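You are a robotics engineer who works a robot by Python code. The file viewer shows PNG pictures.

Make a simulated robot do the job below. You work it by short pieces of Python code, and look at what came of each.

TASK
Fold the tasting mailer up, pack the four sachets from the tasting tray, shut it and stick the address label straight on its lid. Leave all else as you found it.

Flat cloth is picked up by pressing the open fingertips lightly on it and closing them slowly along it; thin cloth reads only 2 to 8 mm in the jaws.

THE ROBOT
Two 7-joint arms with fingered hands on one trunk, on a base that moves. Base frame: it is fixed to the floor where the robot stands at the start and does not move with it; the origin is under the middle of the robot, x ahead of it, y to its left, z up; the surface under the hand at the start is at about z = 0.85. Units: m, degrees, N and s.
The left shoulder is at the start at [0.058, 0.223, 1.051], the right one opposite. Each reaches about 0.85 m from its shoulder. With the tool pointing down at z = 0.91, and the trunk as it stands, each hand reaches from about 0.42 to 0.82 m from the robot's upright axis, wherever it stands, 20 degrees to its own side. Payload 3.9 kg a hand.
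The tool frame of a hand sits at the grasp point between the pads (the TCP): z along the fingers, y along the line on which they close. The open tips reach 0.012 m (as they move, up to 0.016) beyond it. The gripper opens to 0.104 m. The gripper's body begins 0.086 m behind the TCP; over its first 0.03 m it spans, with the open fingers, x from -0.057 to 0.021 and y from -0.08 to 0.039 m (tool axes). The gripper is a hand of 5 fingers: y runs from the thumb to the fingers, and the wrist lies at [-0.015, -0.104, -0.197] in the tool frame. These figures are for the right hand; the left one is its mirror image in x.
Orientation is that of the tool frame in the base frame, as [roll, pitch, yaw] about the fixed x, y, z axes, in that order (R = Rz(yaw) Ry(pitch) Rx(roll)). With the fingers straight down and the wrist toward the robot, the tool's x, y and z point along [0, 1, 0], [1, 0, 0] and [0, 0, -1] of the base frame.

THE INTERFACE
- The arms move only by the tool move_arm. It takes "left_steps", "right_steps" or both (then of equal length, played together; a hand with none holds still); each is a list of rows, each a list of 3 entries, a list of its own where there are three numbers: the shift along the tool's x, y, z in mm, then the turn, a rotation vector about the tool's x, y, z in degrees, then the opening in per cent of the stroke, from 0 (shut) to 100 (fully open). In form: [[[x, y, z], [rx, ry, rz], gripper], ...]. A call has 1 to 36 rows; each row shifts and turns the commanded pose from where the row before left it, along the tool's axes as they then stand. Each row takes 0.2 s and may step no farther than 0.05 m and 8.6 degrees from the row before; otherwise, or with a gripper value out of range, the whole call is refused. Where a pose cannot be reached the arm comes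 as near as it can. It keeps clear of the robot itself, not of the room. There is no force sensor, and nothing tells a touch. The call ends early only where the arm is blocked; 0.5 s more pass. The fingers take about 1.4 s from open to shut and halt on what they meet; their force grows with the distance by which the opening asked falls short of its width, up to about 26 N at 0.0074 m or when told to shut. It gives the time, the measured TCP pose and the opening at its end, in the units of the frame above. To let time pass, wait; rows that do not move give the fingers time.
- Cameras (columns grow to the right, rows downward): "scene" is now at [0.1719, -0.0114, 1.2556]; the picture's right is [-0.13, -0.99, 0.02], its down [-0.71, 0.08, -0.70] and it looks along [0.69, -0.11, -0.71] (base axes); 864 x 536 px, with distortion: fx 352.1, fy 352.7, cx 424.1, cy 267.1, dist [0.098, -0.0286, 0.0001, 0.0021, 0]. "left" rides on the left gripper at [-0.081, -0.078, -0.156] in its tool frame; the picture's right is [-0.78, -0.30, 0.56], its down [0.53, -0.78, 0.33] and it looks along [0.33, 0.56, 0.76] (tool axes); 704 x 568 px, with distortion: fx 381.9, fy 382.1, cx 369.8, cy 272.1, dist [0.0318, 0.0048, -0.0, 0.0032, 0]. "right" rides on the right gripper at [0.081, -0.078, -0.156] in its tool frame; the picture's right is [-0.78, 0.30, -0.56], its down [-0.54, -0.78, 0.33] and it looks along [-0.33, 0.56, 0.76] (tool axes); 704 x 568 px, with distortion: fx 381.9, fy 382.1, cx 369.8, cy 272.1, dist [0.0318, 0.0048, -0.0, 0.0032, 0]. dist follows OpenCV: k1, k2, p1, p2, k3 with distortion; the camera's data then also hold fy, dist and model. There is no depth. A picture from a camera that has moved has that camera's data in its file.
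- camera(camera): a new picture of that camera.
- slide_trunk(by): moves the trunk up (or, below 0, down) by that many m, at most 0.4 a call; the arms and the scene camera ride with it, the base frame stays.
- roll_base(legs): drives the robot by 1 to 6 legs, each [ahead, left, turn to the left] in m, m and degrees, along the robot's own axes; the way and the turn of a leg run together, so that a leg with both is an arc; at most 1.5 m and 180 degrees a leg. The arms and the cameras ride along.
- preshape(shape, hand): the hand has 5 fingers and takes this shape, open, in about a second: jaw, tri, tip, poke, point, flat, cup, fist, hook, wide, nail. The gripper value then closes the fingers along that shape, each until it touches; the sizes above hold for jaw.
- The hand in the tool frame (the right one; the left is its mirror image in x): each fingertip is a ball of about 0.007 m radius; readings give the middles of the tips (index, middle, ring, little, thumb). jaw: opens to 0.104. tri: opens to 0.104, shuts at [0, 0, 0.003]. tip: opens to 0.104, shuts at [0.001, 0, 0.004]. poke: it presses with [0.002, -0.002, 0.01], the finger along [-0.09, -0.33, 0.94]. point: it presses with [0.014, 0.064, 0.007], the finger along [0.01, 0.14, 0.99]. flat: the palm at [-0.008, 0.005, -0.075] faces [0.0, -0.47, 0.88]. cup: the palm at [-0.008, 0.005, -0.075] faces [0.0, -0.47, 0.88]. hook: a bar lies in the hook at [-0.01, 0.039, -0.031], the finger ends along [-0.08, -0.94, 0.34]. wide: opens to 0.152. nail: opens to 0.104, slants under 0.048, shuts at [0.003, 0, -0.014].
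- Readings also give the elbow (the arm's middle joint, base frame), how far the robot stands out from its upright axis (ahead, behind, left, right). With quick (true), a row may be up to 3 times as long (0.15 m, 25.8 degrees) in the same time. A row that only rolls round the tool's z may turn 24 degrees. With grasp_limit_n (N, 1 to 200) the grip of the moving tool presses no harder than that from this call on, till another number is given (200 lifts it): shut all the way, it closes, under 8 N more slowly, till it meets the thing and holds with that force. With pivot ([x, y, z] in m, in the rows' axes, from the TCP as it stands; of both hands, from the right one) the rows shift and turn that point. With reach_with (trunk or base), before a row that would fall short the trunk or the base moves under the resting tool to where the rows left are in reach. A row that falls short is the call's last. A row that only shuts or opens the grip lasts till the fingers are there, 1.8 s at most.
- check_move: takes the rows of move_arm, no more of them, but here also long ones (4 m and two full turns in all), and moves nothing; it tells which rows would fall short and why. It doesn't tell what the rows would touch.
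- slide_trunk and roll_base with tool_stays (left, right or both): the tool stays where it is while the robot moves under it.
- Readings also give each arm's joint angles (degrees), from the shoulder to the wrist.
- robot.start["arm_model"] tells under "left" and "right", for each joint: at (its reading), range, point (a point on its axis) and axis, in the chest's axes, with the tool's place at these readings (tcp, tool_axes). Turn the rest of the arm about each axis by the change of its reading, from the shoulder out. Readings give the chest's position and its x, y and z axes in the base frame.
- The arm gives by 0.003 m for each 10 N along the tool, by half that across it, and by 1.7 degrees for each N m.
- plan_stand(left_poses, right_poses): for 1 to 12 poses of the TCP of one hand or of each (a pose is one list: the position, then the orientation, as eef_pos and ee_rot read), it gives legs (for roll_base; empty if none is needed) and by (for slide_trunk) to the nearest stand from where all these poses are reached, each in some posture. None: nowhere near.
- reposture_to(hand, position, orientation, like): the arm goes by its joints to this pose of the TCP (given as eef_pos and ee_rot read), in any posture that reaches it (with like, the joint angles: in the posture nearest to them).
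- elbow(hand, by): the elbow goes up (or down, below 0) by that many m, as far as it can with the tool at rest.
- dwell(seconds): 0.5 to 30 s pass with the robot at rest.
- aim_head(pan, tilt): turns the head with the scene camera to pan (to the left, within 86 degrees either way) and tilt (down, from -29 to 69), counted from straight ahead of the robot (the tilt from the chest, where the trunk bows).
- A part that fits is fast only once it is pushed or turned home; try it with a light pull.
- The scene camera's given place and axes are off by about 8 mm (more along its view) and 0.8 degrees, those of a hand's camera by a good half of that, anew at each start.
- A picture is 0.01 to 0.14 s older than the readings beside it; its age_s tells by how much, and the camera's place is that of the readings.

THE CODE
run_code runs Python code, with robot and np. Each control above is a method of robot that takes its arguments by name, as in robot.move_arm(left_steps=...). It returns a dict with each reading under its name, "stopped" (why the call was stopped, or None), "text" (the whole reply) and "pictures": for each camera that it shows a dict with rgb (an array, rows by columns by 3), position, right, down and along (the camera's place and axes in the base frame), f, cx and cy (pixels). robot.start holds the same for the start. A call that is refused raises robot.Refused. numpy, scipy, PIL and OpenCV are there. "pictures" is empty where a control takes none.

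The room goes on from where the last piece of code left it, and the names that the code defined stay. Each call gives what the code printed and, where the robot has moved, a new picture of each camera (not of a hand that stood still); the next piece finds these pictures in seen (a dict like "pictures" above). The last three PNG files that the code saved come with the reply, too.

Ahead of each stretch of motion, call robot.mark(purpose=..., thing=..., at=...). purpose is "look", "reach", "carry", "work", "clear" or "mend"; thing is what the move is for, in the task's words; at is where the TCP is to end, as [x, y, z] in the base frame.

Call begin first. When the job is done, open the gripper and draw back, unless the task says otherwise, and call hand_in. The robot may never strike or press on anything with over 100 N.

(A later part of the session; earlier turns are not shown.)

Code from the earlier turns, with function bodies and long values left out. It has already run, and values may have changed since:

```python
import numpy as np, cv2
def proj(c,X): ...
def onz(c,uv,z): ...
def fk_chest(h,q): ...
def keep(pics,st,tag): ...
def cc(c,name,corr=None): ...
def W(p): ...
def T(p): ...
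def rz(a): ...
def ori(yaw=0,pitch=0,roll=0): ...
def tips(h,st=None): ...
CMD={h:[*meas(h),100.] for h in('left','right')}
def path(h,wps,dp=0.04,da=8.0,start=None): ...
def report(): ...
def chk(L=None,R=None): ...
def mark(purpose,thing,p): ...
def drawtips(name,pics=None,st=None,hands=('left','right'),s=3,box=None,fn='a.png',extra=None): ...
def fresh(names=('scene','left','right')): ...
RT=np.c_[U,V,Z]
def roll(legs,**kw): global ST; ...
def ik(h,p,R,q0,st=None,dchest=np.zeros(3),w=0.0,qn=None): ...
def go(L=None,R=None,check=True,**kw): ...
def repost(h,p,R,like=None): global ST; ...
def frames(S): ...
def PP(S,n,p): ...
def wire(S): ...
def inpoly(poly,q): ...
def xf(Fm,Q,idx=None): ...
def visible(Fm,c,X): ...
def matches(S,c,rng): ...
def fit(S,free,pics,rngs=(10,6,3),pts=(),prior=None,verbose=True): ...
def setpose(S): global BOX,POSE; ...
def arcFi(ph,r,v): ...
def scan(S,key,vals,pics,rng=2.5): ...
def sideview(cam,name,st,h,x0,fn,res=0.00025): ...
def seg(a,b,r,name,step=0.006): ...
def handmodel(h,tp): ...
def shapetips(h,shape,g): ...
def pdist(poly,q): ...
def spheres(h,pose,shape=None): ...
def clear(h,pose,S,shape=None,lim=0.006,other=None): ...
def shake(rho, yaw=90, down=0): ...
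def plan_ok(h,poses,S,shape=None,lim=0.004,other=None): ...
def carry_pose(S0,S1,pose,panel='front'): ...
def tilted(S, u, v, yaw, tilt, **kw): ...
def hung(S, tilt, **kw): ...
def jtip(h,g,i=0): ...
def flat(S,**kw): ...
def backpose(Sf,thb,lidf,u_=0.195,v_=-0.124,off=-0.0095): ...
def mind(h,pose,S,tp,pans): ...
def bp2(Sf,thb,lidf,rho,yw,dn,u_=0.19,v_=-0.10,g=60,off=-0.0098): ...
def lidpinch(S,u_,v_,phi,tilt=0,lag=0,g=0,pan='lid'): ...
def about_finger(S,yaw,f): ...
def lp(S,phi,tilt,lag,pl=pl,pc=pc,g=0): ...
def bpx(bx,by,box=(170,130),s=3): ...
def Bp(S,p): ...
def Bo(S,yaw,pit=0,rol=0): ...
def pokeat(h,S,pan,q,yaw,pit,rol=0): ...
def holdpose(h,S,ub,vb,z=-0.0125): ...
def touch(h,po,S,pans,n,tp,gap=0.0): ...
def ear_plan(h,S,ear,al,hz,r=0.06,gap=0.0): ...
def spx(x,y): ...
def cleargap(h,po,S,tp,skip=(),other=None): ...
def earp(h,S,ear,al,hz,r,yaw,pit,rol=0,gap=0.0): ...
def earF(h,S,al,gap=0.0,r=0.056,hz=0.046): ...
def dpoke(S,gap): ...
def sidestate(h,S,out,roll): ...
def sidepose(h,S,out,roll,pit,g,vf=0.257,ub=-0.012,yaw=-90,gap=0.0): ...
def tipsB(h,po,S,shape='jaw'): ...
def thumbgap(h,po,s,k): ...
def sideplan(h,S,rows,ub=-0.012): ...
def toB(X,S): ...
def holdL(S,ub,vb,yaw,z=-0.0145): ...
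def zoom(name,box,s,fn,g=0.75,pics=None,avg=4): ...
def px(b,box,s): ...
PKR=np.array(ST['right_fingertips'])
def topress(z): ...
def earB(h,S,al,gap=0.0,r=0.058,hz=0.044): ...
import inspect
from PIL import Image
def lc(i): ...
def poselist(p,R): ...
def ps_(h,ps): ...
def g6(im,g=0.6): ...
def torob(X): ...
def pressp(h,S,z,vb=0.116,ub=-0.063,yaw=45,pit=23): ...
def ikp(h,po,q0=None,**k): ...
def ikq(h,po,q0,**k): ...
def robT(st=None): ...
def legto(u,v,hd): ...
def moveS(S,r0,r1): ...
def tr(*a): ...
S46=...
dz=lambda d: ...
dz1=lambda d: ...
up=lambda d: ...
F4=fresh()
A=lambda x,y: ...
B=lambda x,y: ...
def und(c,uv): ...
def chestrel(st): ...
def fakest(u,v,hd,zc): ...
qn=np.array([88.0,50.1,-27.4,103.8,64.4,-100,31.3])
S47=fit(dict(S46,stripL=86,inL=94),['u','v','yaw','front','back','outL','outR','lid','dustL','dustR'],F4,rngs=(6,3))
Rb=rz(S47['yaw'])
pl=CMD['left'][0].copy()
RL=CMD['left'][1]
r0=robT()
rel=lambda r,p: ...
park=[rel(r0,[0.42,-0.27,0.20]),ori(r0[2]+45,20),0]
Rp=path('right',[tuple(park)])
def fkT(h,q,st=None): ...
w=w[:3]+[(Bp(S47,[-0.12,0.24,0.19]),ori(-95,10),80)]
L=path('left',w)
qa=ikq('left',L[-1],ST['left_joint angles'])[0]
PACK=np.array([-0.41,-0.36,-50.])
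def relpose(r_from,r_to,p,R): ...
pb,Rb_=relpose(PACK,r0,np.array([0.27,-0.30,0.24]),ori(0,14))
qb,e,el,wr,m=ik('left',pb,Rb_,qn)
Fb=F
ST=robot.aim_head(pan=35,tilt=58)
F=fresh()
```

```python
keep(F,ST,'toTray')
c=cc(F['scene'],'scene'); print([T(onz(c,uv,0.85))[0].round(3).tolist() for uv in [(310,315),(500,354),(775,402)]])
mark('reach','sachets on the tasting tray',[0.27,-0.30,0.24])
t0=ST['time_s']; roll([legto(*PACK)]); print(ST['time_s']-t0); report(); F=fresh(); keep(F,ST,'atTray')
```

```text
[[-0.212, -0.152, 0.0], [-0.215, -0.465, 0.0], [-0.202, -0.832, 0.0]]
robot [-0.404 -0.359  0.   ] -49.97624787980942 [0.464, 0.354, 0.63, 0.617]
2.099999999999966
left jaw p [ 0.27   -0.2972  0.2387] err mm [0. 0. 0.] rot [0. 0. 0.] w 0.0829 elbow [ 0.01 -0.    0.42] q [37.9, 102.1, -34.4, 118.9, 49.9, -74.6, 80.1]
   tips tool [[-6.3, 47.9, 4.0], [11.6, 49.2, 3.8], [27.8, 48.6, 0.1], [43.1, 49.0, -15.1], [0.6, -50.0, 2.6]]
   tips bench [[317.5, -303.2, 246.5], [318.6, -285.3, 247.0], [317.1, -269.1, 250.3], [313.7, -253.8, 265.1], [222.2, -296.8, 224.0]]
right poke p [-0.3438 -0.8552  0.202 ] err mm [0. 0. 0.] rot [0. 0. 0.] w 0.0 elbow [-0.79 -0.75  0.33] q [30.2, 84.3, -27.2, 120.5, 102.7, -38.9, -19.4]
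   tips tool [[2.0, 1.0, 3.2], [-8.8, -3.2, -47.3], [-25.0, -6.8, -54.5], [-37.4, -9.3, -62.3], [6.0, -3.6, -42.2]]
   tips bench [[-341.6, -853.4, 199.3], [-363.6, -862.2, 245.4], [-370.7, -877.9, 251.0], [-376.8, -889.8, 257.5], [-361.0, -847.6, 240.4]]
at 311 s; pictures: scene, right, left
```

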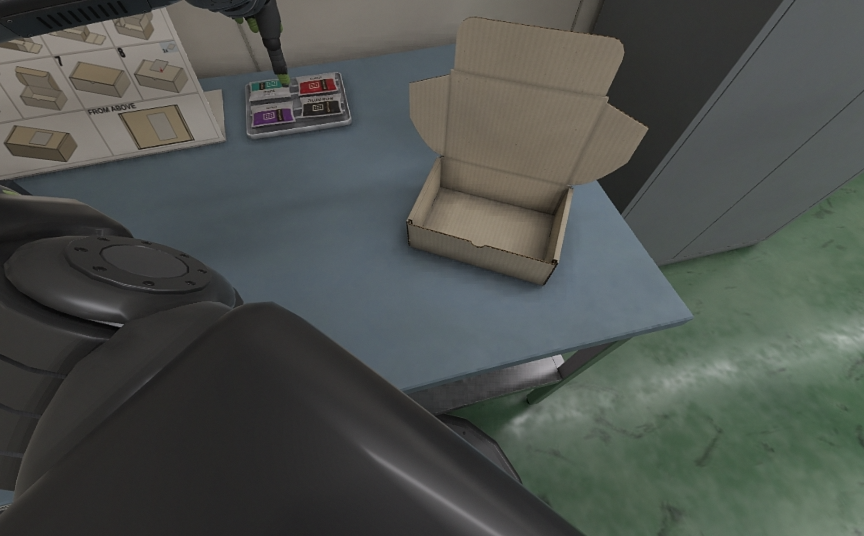

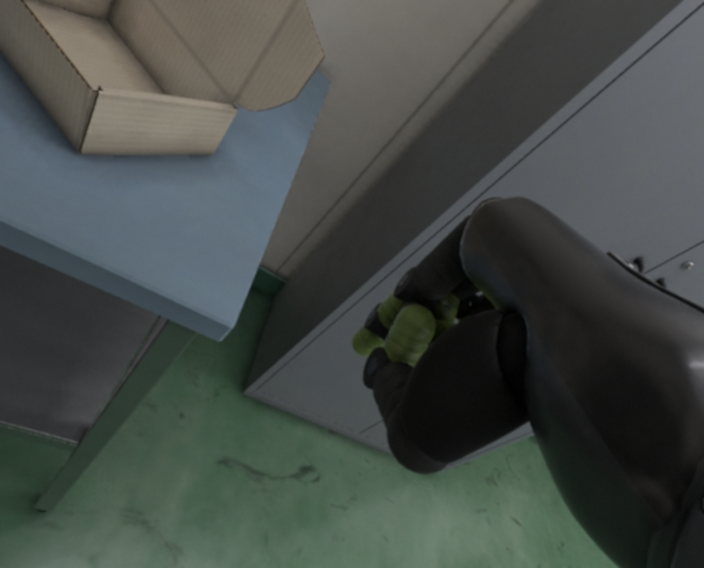

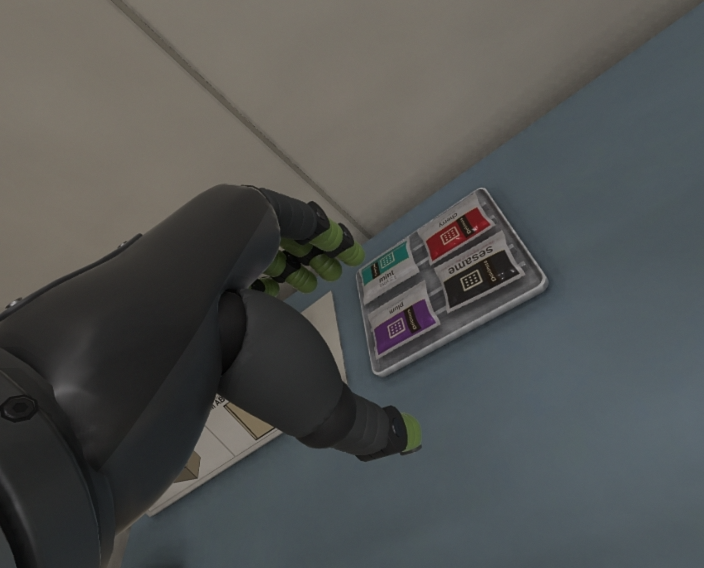

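```python
zoom('left',(345,180,560,385),6,'a.png',avg=8)
zoom('scene',(235,62,360,145),10,'b.png',avg=8)
```

```text
at 311 s; pictures: a.png, b.png
```

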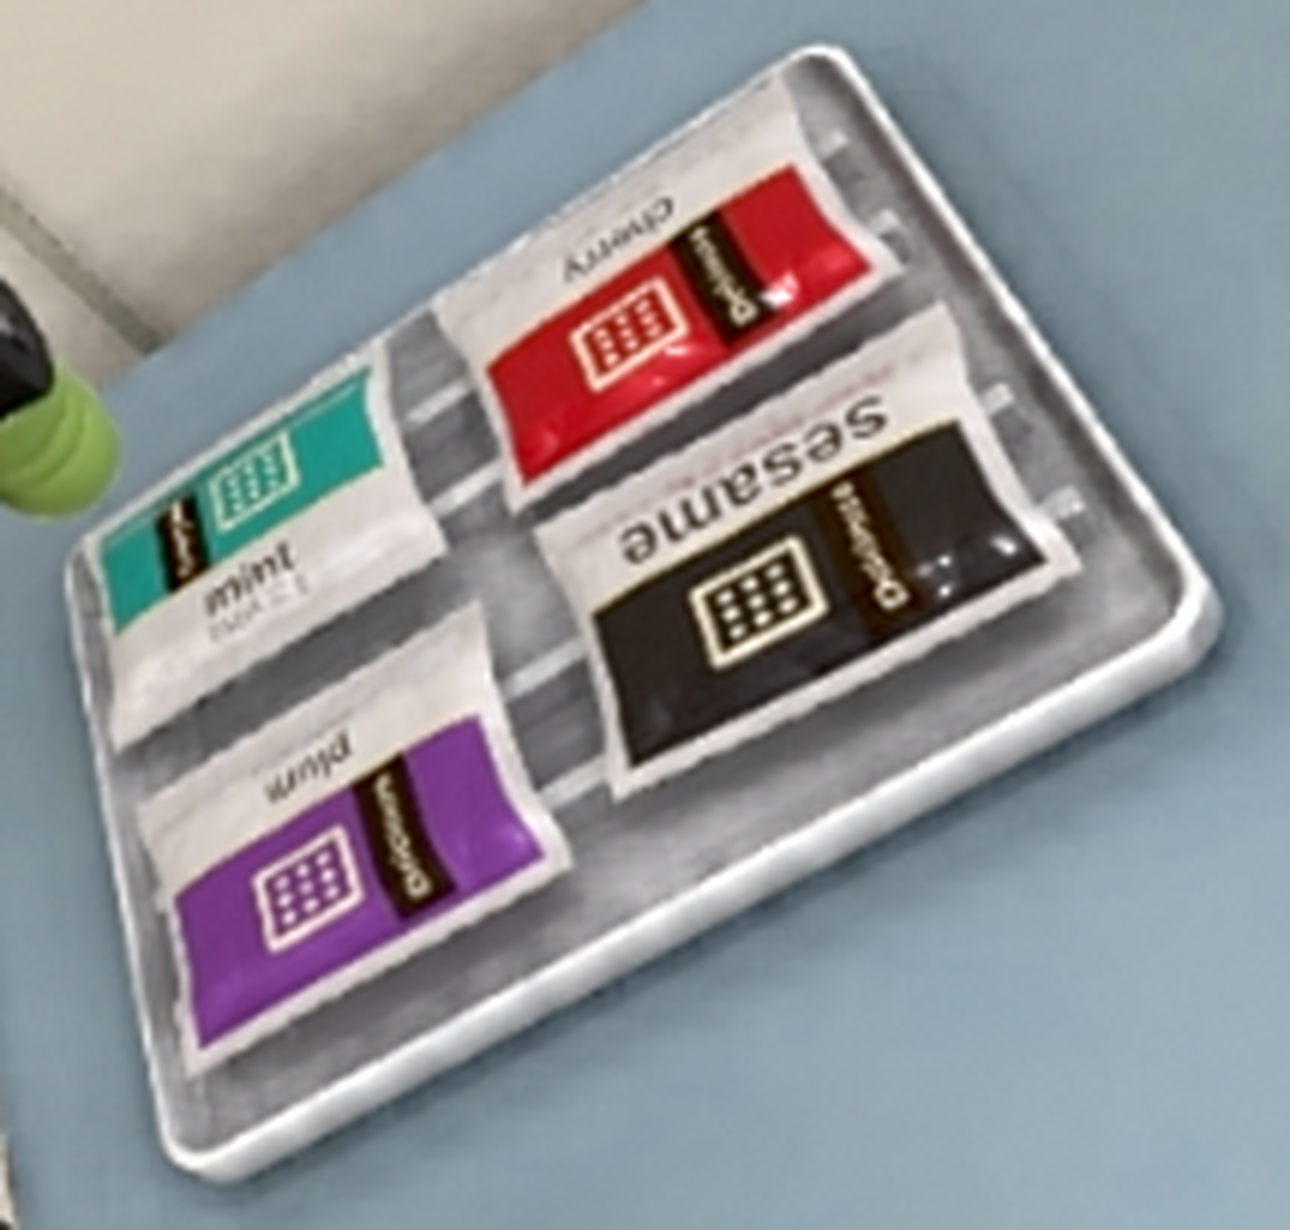

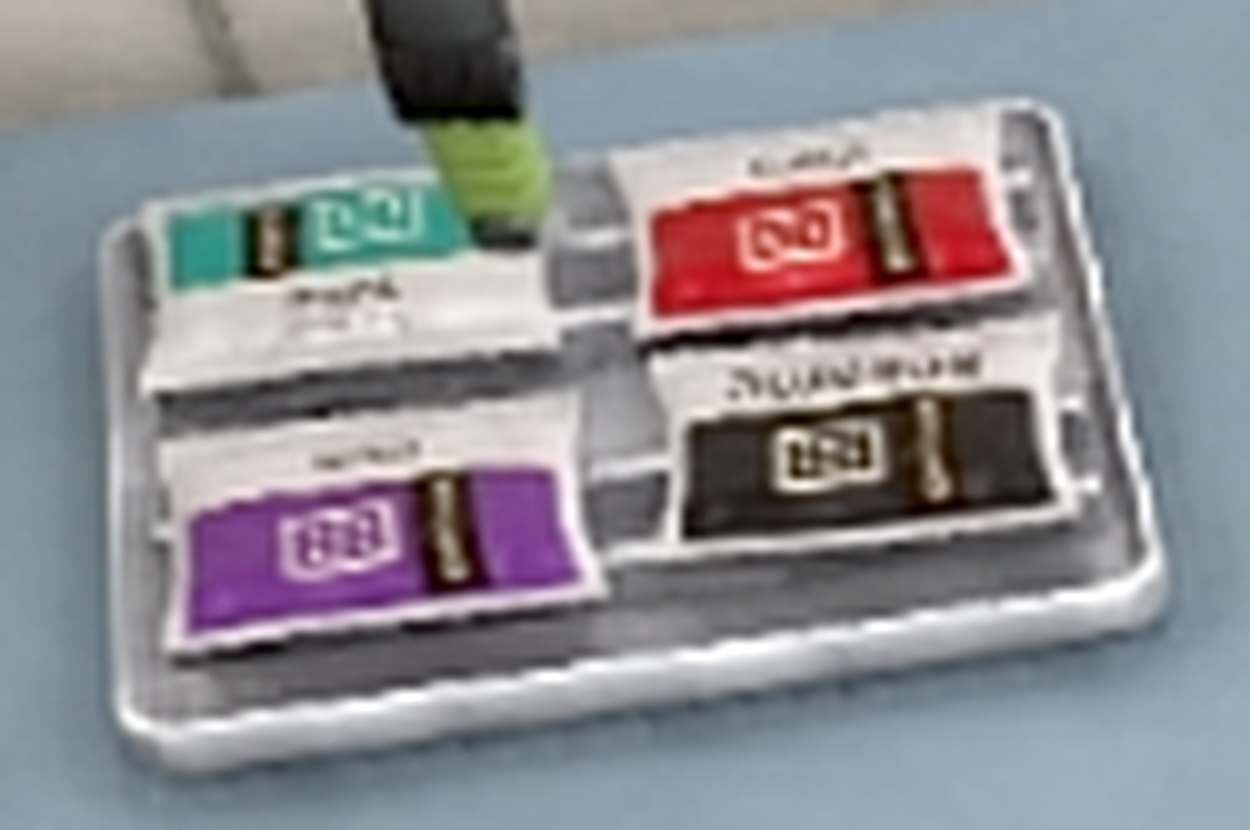

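```python
cl,cs=cc(F['left'],'left'),cc(F['scene'],'scene')
A=lambda x,y:(345+x/6-0.5,180+y/6-0.5); B=lambda x,y:(235+x/10-0.5,62+y/10-0.5)
corL={'pur NL':((187,1075),(165,655)),'pur NR':((573,863),(607,597)),'pur FR':((482,598),(578,392)),'pur FL':((137,805),(157,437)),
'blk NL':((615,805),(665,557)),'blk NR':((1082,567),(1075,512)),'blk FR':((944,300),(1060,312)),'blk FL':((533,527),(648,362)),
'red NL':((513,513),(640,338)),'red NR':((903,267),(1033,288)),'red FR':((786,76),(1000,110)),'red FL':((432,298),(610,153)),
'teal NL':((117,750),(142,393)),'teal NR':((449,552),(562,345)),'teal FL':((82,535),(143,203)),
'pur logo':((308,888),(340,540)),'blk logo':((760,603),(828,455)),'red logo':((630,335),(790,235)),'teal logo':((253,480),(365,213)),
'rail1 end':((1078,500),(1095,485)),'rail2 end':((1008,392),(1082,405)),'rail4 end':((843,138),(1033,178)),'rim NL':((185,1160),(135,725)),'rim NR':((1200,600),(1150,562)),'rim FR':((830,50),(1045,105))}
PT={}
for k,(a,b) in corL.items():
    X=tr((cl,A(*a)),(cs,B(*b))); PT[k]=T(X); print(k,T(X).round(4),(proj(cl,X)[0]-A(*a)).round(1),'  left@0.022',T(onz(cl,A(*a),0.872))[0].round(4)[:2])
print(T(cl['position']),T(cs['position']))
```

```text
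pur NL [ 0.4197 -0.1676  0.02  ] [0.2 0. ]   left@0.022 [ 0.4183 -0.1685]
pur NR [ 0.4177 -0.2615  0.0197] [ 0.5 -0.1]   left@0.022 [ 0.4162 -0.2617]
pur FR [ 0.4896 -0.2624  0.0205] [-0.2  0. ]   left@0.022 [ 0.488  -0.2632]
pur FL [ 0.4888 -0.1704  0.0242] [-0.2 -0. ]   left@0.022 [ 0.4907 -0.1693]
blk NL [ 0.4194 -0.2758  0.0261] [ 0.9 -0.1]   left@0.022 [ 0.4231 -0.2736]
blk NR [ 0.4166 -0.3672  0.023 ] [ 0. -0.]   left@0.022 [ 0.4173 -0.3672]
blk FR [ 0.4883 -0.3737  0.0235] [ 0.7 -0.4]   left@0.022 [ 0.4898 -0.3729]
blk FL [ 0.5022 -0.2781  0.0174] [ 0.1 -0. ]   left@0.022 [ 0.4977 -0.2793]
red NL [ 0.5027 -0.2775  0.0233] [ 0.6 -0.1]   left@0.022 [ 0.5045 -0.2764]
red NR [ 0.5082 -0.3698  0.0175] [-0.1  0. ]   left@0.022 [ 0.5037 -0.3699]
red FR [ 0.5791 -0.3717  0.0182] [ 0.2 -0.1]   left@0.022 [ 0.5745 -0.3715]
red FL [ 0.5876 -0.2764  0.0164] [ 0.3 -0. ]   left@0.022 [ 0.581  -0.2776]
teal NL [ 0.5097 -0.1665  0.0217] [-0.1 -0. ]   left@0.022 [ 0.5093 -0.1669]
teal NR [ 0.5033 -0.2605  0.0236] [ 0.1 -0. ]   left@0.022 [ 0.505  -0.2598]
teal FL [ 0.5826 -0.1688  0.0218] [0.1 0. ]   left@0.022 [ 0.5825 -0.1688]
pur logo [ 0.4403 -0.2083  0.0266] [0.1 0. ]   left@0.022 [ 0.4442 -0.206 ]
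blk logo [ 0.4423 -0.3161  0.0281] [ 0. -0.]   left@0.022 [ 0.4475 -0.3149]
red logo [ 0.5241 -0.3169  0.0287] [ 0.1 -0. ]   left@0.022 [ 0.5314 -0.3156]
teal logo [ 0.5559 -0.2215  0.0279] [-0.3 -0. ]   left@0.022 [ 0.5624 -0.2193]
rail1 end [ 0.4356 -0.3729  0.0155] [ 0.2 -0.1]   left@0.022 [ 0.4305 -0.3727]
rail2 end [ 0.4684 -0.3738  0.0133] [ 0.6 -0.3]   left@0.022 [ 0.4607 -0.3732]
rail4 end [ 0.5524 -0.375   0.0167] [ 0.6 -0.4]   left@0.022 [ 0.5465 -0.3741]
rim NL [ 0.407  -0.1585  0.0131] [-0.2 -0. ]   left@0.022 [ 0.4005 -0.1642]
rim NR [ 0.4024 -0.3804  0.018 ] [ 0.6 -0.3]   left@0.022 [ 0.3996 -0.3797]
rim FR [ 0.5767 -0.3826  0.0192] [ 0.3 -0.2]   left@0.022 [ 0.5734 -0.3821]
[ 0.15419146 -0.37603973  0.36813558] [-0.32891882 -0.36986515  0.5433411 ]
at 311 s; pictures: none, as the robot has not moved
```

```python
SACH={'plum':(0.4533,-0.2157,-1.3),'sesame':(0.457,-0.3233,-4.3),'cherry':(0.541,-0.324,-1.5),'mint':(0.5437,-0.2143,-2.0)}
for k,(u,v,y) in SACH.items():
    for pit in (0,8,14):
        q,e,el,wr,m=ik('left',np.array([u,v-0.004,0.025]),ori(y,pit),qn); print(k,pit,q.round(),round(e,1),el.round(2),round(m))
hov=[np.array([0.450,-0.220,0.062]),ori(-1.3,0),79]
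L=path('left',[(np.array([0.40,-0.24,0.12]),ori(-1,4),79),tuple(hov)]); print(len(L)); chk(L=L)
for g in (70,75,80,85): print(g,(shapetips('left','jaw',g)*1000).round(1).tolist())
```

```text
plum 0 [ 43.  69. -41.  47.  59. -48.  29.] 0.0 [ 0.07 -0.11  0.27] 45
plum 8 [ 35.  74. -43.  57.  52. -39.  45.] 0.0 [ 0.06 -0.08  0.28] 55
plum 14 [ 31.  76. -44.  63.  40. -34.  60.] 0.0 [ 0.05 -0.07  0.28] 61
sesame 0 [ 56.  57. -47.  42.  51. -51.  32.] 0.0 [ 0.08 -0.18  0.26] 40
sesame 8 [ 47.  61. -44.  53.  41. -46.  45.] 0.0 [ 0.07 -0.15  0.25] 51
sesame 14 [ 40.  62. -39.  59.  31. -44.  53.] 0.0 [ 0.06 -0.13  0.24] 57
cherry 0 [ 70.  43. -30.   7.  35. -40.  13.] 45.9 [ 0.09 -0.27  0.29] 5
cherry 8 [ 68.  43. -29.   7.  32. -32.  16.] 27.7 [ 0.09 -0.27  0.28] 5
cherry 14 [ 67.  42. -31.   7.  30. -26.  20.] 15.6 [ 0.09 -0.27  0.27] 5
mint 0 [ 68.  53. -46.   7.  63. -38.   0.] 43.9 [ 0.09 -0.21  0.29] 5
mint 8 [ 65.  53. -47.   7.  66. -30.  -0.] 25.6 [ 0.09 -0.21  0.28] 5
mint 14 [ 63.  52. -45.   7.  67. -24.  -1.] 13.4 [ 0.09 -0.21  0.27] 5
7
every row is in reach
left fingertips at the last pose, as now bent (base frame): [[0.932, -0.389, 0.909], [0.939, -0.374, 0.909], [0.945, -0.359, 0.913], [0.951, -0.344, 0.928], [0.843, -0.347, 0.91]]
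70 [[-6.0, 43.4, 3.3], [11.0, 43.4, 4.0], [27.7, 44.4, 0.0], [42.7, 42.9, -16.9], [-0.0, -44.4, 2.3]]
75 [[-6.0, 46.0, 3.3], [11.0, 46.0, 4.0], [27.8, 47.0, 0.0], [42.7, 45.3, -17.2], [-0.0, -47.0, 2.3]]
80 [[-6.0, 48.6, 3.2], [11.0, 48.6, 4.0], [27.8, 49.6, 0.0], [42.8, 47.6, -17.6], [-0.0, -49.6, 2.2]]
85 [[-6.0, 51.2, 3.2], [11.0, 51.2, 4.0], [27.8, 52.2, 0.0], [42.8, 50.0, -18.0], [-0.0, -52.2, 2.2]]
at 311 s; pictures: scene
```

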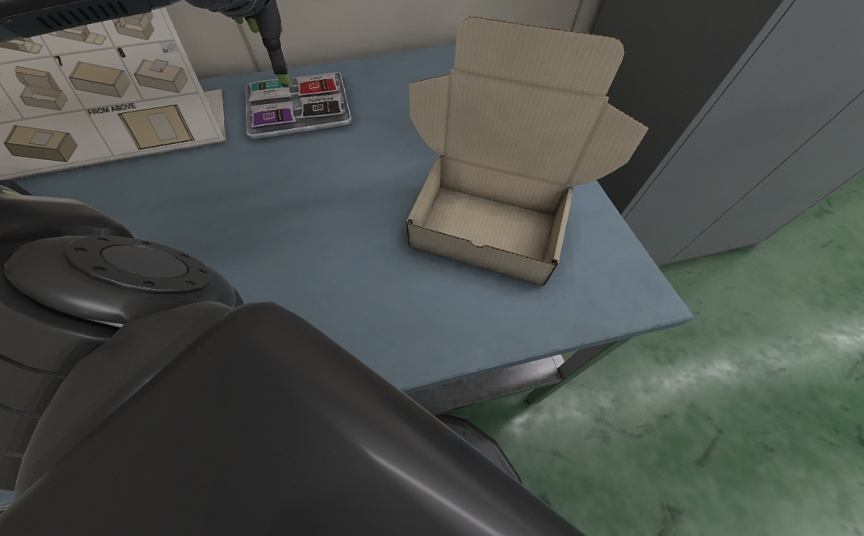

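```python
mark('reach','plum sachet',[0.45,-0.22,0.026])
go(L=L); F=fresh(); keep(F,ST,'hoverPlum')
zoom('left',(250,150,600,520),3,'a.png',avg=4)
zoom('scene',(215,30,380,160),7,'b.png',avg=4)
```

```text
t 313.2
left jaw p [ 0.4493 -0.2214  0.0623] err mm [-0.7 -1.4  0.3] rot [-0.2  0.1 -0.2] w 0.0829 elbow [ 0.06 -0.09  0.28] q [41.6, 72.4, -36.4, 54.2, 57.8, -53.5, 31.0]
   tips tool [[-6.3, 47.9, 4.0], [11.6, 49.2, 3.8], [27.8, 48.6, 0.1], [43.1, 49.0, -15.1], [0.6, -50.0, 2.6]]
   tips bench [[497.1, -228.6, 58.5], [498.8, -210.7, 58.7], [498.4, -194.5, 62.4], [499.1, -179.3, 77.6], [399.4, -219.9, 59.5]]
right poke p [-0.3433 -0.8555  0.2018] err mm [ 0.6 -0.3 -0.2] rot [-0.1 -0.1 -0. ] w 0.0 elbow [-0.79 -0.75  0.33] q [30.2, 84.3, -27.2, 120.5, 102.7, -38.9, -19.4]
   tips tool [[2.0, 1.0, 3.2], [-8.8, -3.2, -47.3], [-25.0, -6.8, -54.5], [-37.4, -9.3, -62.3], [6.0, -3.6, -42.2]]
   tips bench [[-341.1, -853.7, 199.1], [-363.1, -862.5, 245.2], [-370.3, -878.1, 250.8], [-376.3, -890.0, 257.4], [-360.5, -847.8, 240.2]]
at 313 s; pictures: scene, left, a.png, b.png
```

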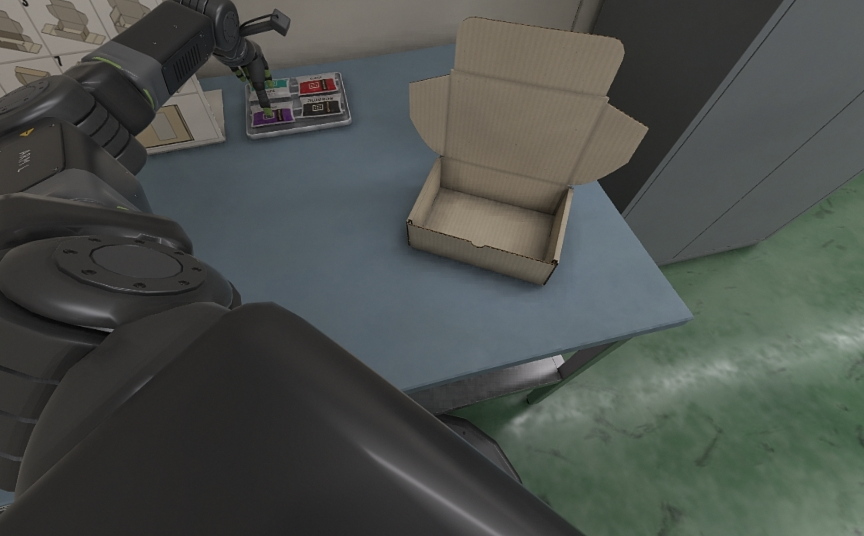

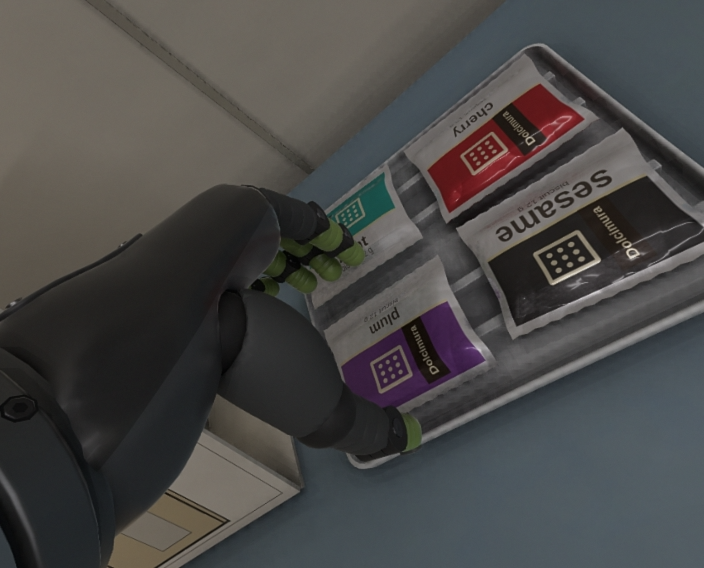

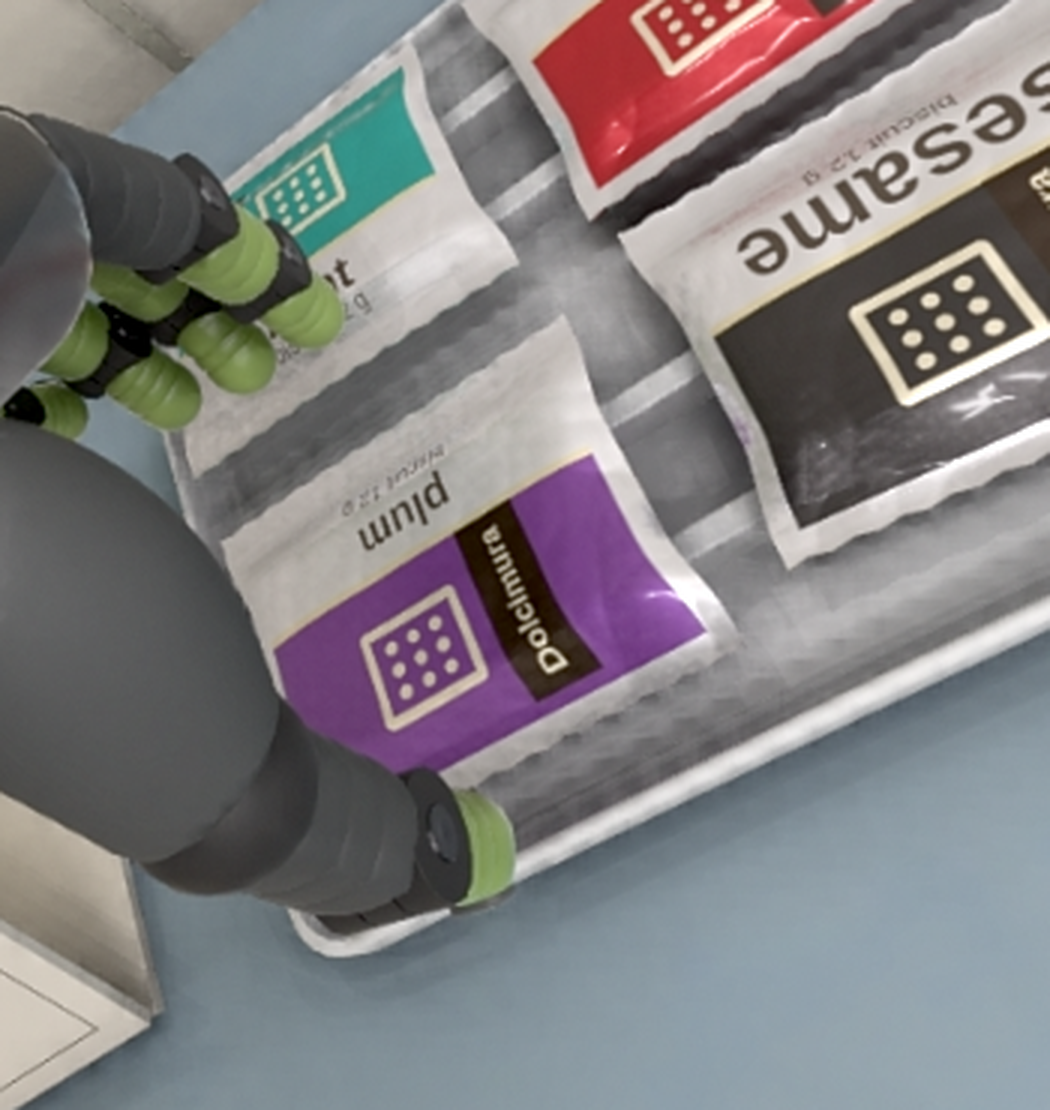

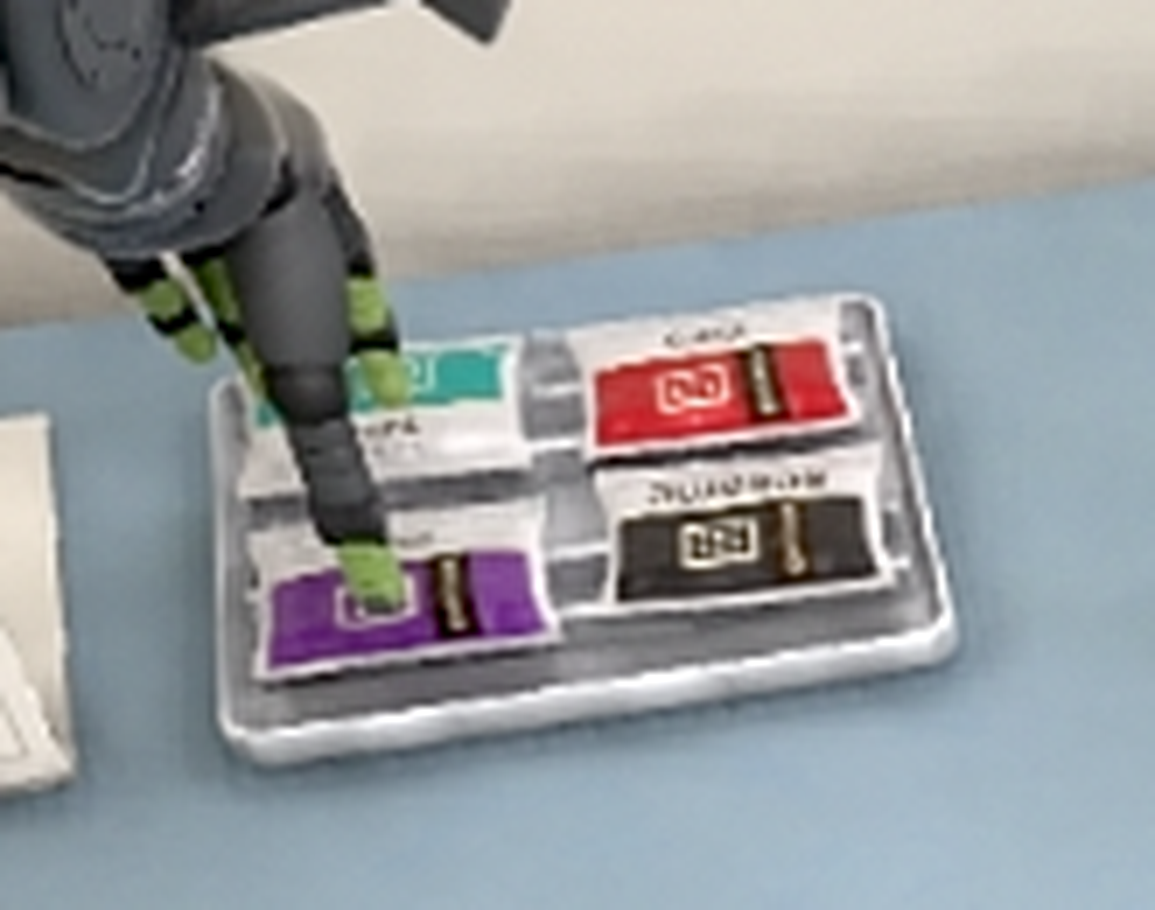

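```python
cl0=cl; cl=cc(F['left'],'left')
C_=lambda x,y:(250+x/3-0.5,150+y/3-0.5)
near={'pur NR':(742,642),'pur FR':(565,313),'pur FL':(221,542),'blk NL':(787,570),'blk FL':(618,233),'red NL':(591,222),'teal NR':(520,263),'teal NL':(194,477),'pur logo':(423,658),'blk logo':(945,322)}
for k,b in near.items():
    a=A(*corL[k][0]); X=tr((cl0,a),(cl,C_(*b))); print(k,T(X).round(4),(proj(cl,X)[0]-C_(*b)).round(1),'@.0215',T(onz(cl,C_(*b),0.8715))[0].round(4)[:2])
for uv in [(560,850),(800,725),(1040,600)]: print('rim',T(onz(cl,C_(*uv),0.866))[0].round(4))
for uv in [(650,395),(720,520),(470,105),(525,190)]: print('rail',T(onz(cl,C_(*uv),0.865))[0].round(4))
print('far rim',[T(onz(cl,uv,0.866))[0].round(4) for uv in [C_(440,15),(533,46)]], 'red far',[T(onz(cl,uv,0.8715))[0].round(4) for uv in [(404,149),(524,55)]])
drawtips('left',pics=F,box=(250,180,520,480),s=4,fn='a.png',hands=('left',))
```

```text
pur NR [ 0.4161 -0.2618  0.0221] [-0.  0.] @.0215 [ 0.4163 -0.2617]
pur FR [ 0.4877 -0.2632  0.0222] [ 0.1 -0.2] @.0215 [ 0.4881 -0.2629]
pur FL [ 0.4872 -0.1717  0.0253] [-0.5  0.1] @.0215 [ 0.4895 -0.1696]
blk NL [ 0.4225 -0.2739  0.0228] [-0.2  0.2] @.0215 [ 0.423  -0.2738]
blk FL [ 0.4936 -0.2804  0.0261] [ 0.1 -0.2] @.0215 [ 0.4966 -0.2798]
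red NL [ 0.4987 -0.2776  0.0274] [ 0.3 -0.8] @.0215 [ 0.5026 -0.2765]
teal NR [ 0.5022 -0.2606  0.0247] [ 0.1 -0.2] @.0215 [ 0.5045 -0.2599]
teal NL [ 0.508  -0.1679  0.0229] [-0.6  0. ] @.0215 [ 0.5088 -0.1674]
pur logo [ 0.4391 -0.2093  0.0279] [-0.5  0.2] @.0215 [ 0.4416 -0.2066]
blk logo [ 0.4439 -0.3155  0.026 ] [ 0.2 -0.4] @.0215 [ 0.4457 -0.3157]
rim [ 0.4016 -0.2154  0.016 ]
rim [ 0.4023 -0.2621  0.016 ]
rim [ 0.4032 -0.3021  0.016 ]
rail [ 0.4661 -0.2682  0.015 ]
rail [ 0.4381 -0.2676  0.015 ]
rail [ 0.5548 -0.2661  0.015 ]
rail [ 0.5245 -0.2672  0.015 ]
far rim [array([ 0.5841, -0.2708,  0.016 ]), array([ 0.5806, -0.3782,  0.016 ])] red far [array([ 0.5772, -0.2783,  0.0215]), array([ 0.5735, -0.3694,  0.0215])]
at 313 s; pictures: a.png
```

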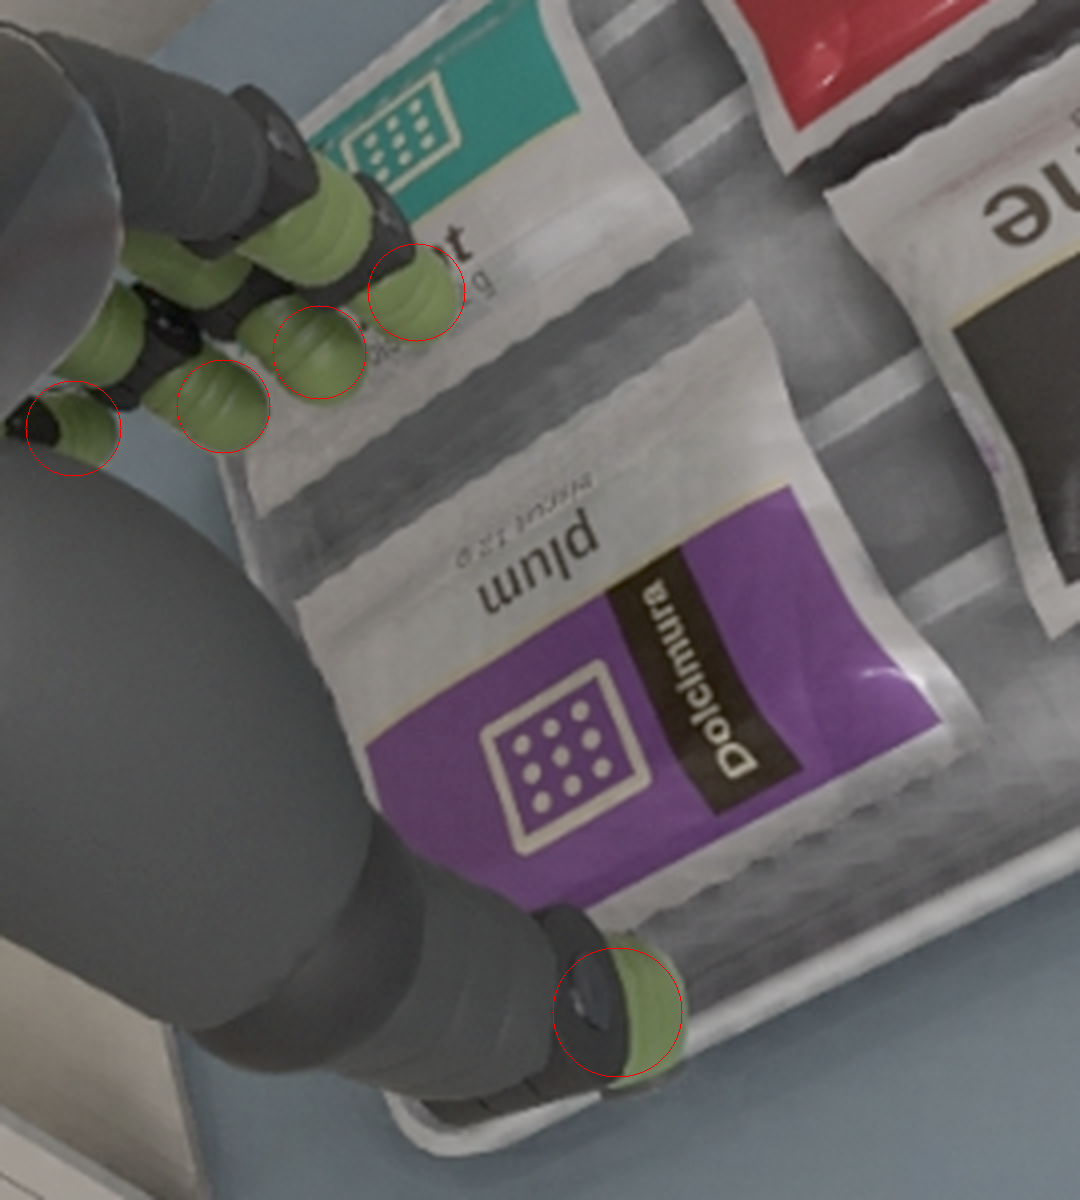

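```python
g0=np.array([0.4492,-0.220,0.0265]); Rg=ori(-1.3,0)
L=path('left',[(g0+[0,0,0.012],Rg,79,1),(g0,Rg,79,2),(g0,Rg,0,1)]); L+=[L[-1]]
mark('reach','plum sachet',g0)
go(L=L,grasp_limit_n=5); F=fresh()
zoom('left',(250,150,600,520),3,'a.png',avg=4)
```

```text
t 315.5
left jaw p [ 0.4476 -0.2211  0.0298] err mm [-1.6 -1.1  3.3] rot [-0.3  0.  -0.2] w 0.0607 elbow [ 0.07 -0.1   0.27] q [39.0, 70.2, -36.6, 51.4, 57.6, -49.3, 31.0]
   tips tool [[-6.2, 38.6, 4.2], [11.3, 39.8, 3.5], [27.8, 35.0, -0.3], [41.4, 36.4, -11.4], [0.1, -38.6, 3.9]]
   tips bench [[486.1, -228.0, 25.8], [487.6, -210.6, 26.5], [483.1, -194.0, 30.3], [484.7, -180.4, 41.4], [409.0, -220.3, 25.7]]
right poke p [-0.344  -0.8556  0.2018] err mm [-0.2 -0.4 -0.2] rot [-0.3 -0.1 -0. ] w 0.0 elbow [-0.79 -0.75  0.33] q [30.2, 84.3, -27.2, 120.5, 102.7, -38.9, -19.4]
   tips tool [[2.0, 1.0, 3.2], [-8.8, -3.2, -47.3], [-25.0, -6.8, -54.5], [-37.4, -9.3, -62.3], [6.0, -3.6, -42.2]]
   tips bench [[-341.8, -853.8, 199.1], [-364.0, -862.5, 245.1], [-371.2, -878.1, 250.7], [-377.2, -890.0, 257.3], [-361.4, -847.9, 240.1]]
at 316 s; pictures: scene, left, a.png
```

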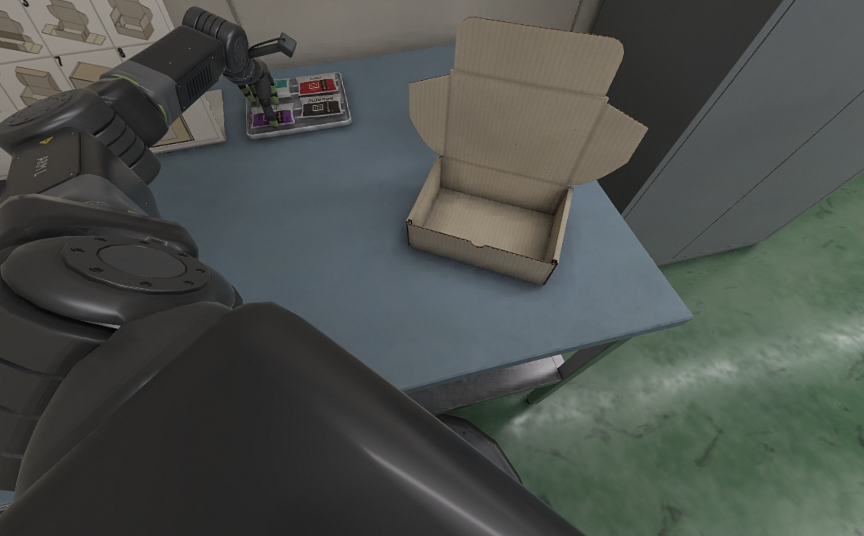

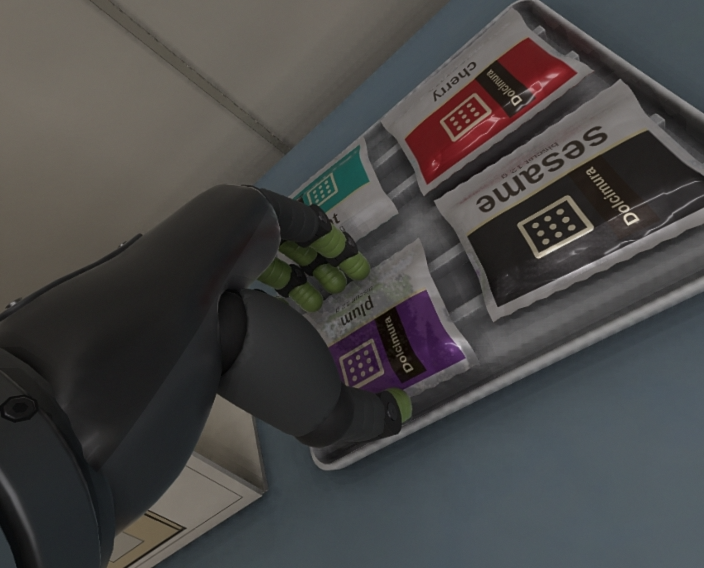

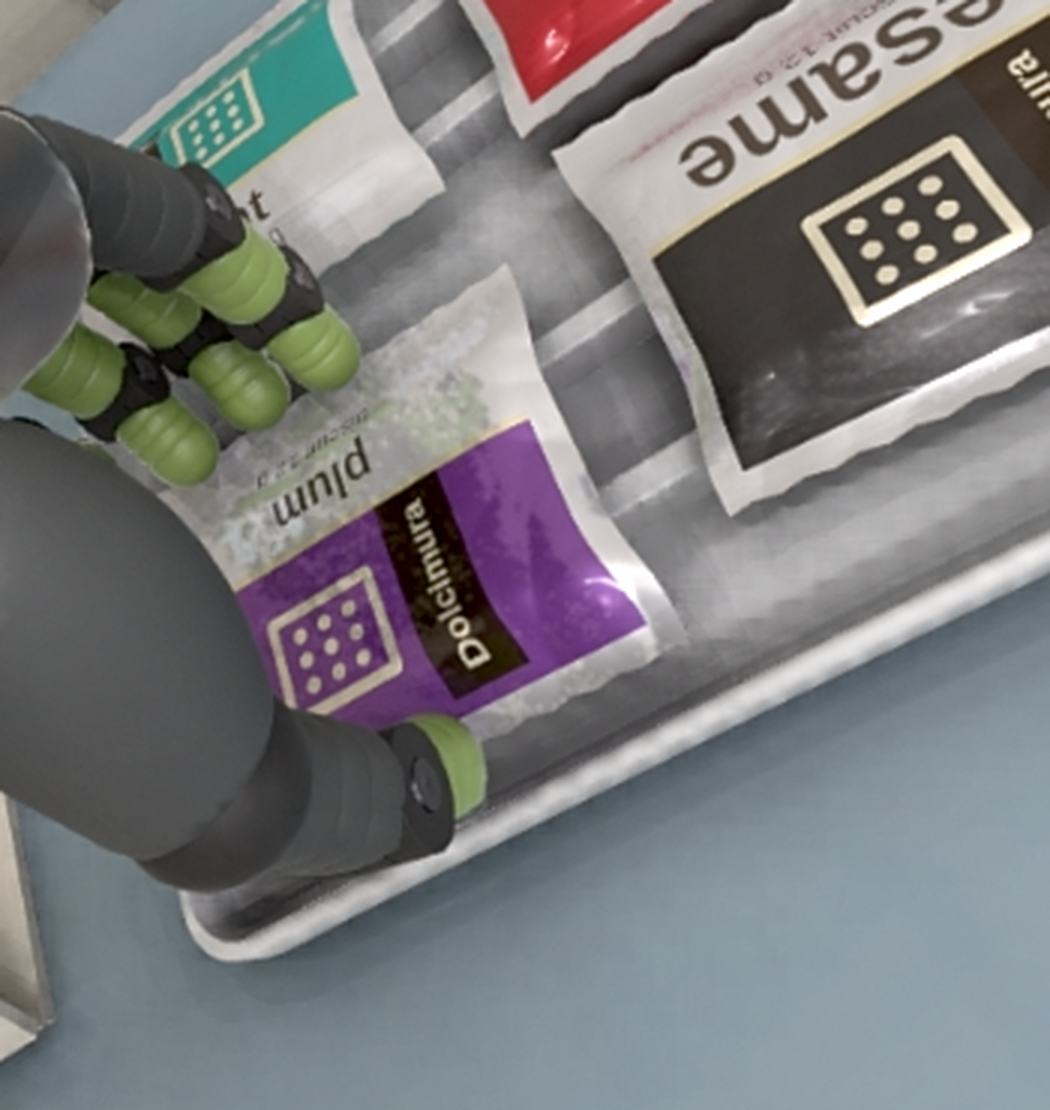

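```python
L=path('left',[(g0+[0,0,0.016],Rg,0,2),(g0+[-0.005,0,0.05],Rg,0,2)])
mark('carry','plum sachet',Bp(S47,[0,-0.04,0.02]))
go(L=L); F=fresh()
zoom('left',(250,150,600,520),3,'a.png',avg=4)
zoom('scene',(215,30,380,160),7,'b.png',avg=4)
```

```text
t 316.8
left jaw p [ 0.4443 -0.2175  0.0778] err mm [0.1 2.5 1.3] rot [-0.2  0.1 -0.2] w 0.0539 elbow [ 0.06 -0.08  0.29] q [40.3, 74.5, -35.2, 57.5, 58.3, -55.1, 32.3]
   tips tool [[-6.4, 33.3, 3.5], [10.7, 36.6, 4.7], [27.4, 28.5, -0.5], [41.6, 30.5, -11.7], [0.1, -34.4, 2.6]]
   tips bench [[477.5, -224.5, 74.4], [481.1, -207.5, 73.2], [473.3, -190.7, 78.4], [475.6, -176.5, 89.7], [410.0, -216.8, 75.1]]
right poke p [-0.3435 -0.8554  0.2019] err mm [ 0.3 -0.2 -0.1] rot [-0.3 -0.1 -0. ] w 0.0 elbow [-0.79 -0.75  0.33] q [30.2, 84.3, -27.2, 120.5, 102.7, -39.0, -19.4]
   tips tool [[2.0, 1.0, 3.2], [-8.8, -3.2, -47.3], [-25.0, -6.8, -54.5], [-37.4, -9.3, -62.3], [6.0, -3.6, -42.2]]
   tips bench [[-341.3, -853.6, 199.2], [-363.5, -862.3, 245.2], [-370.7, -878.0, 250.8], [-376.7, -889.9, 257.4], [-360.9, -847.7, 240.2]]
at 317 s; pictures: scene, left, a.png, b.png
```

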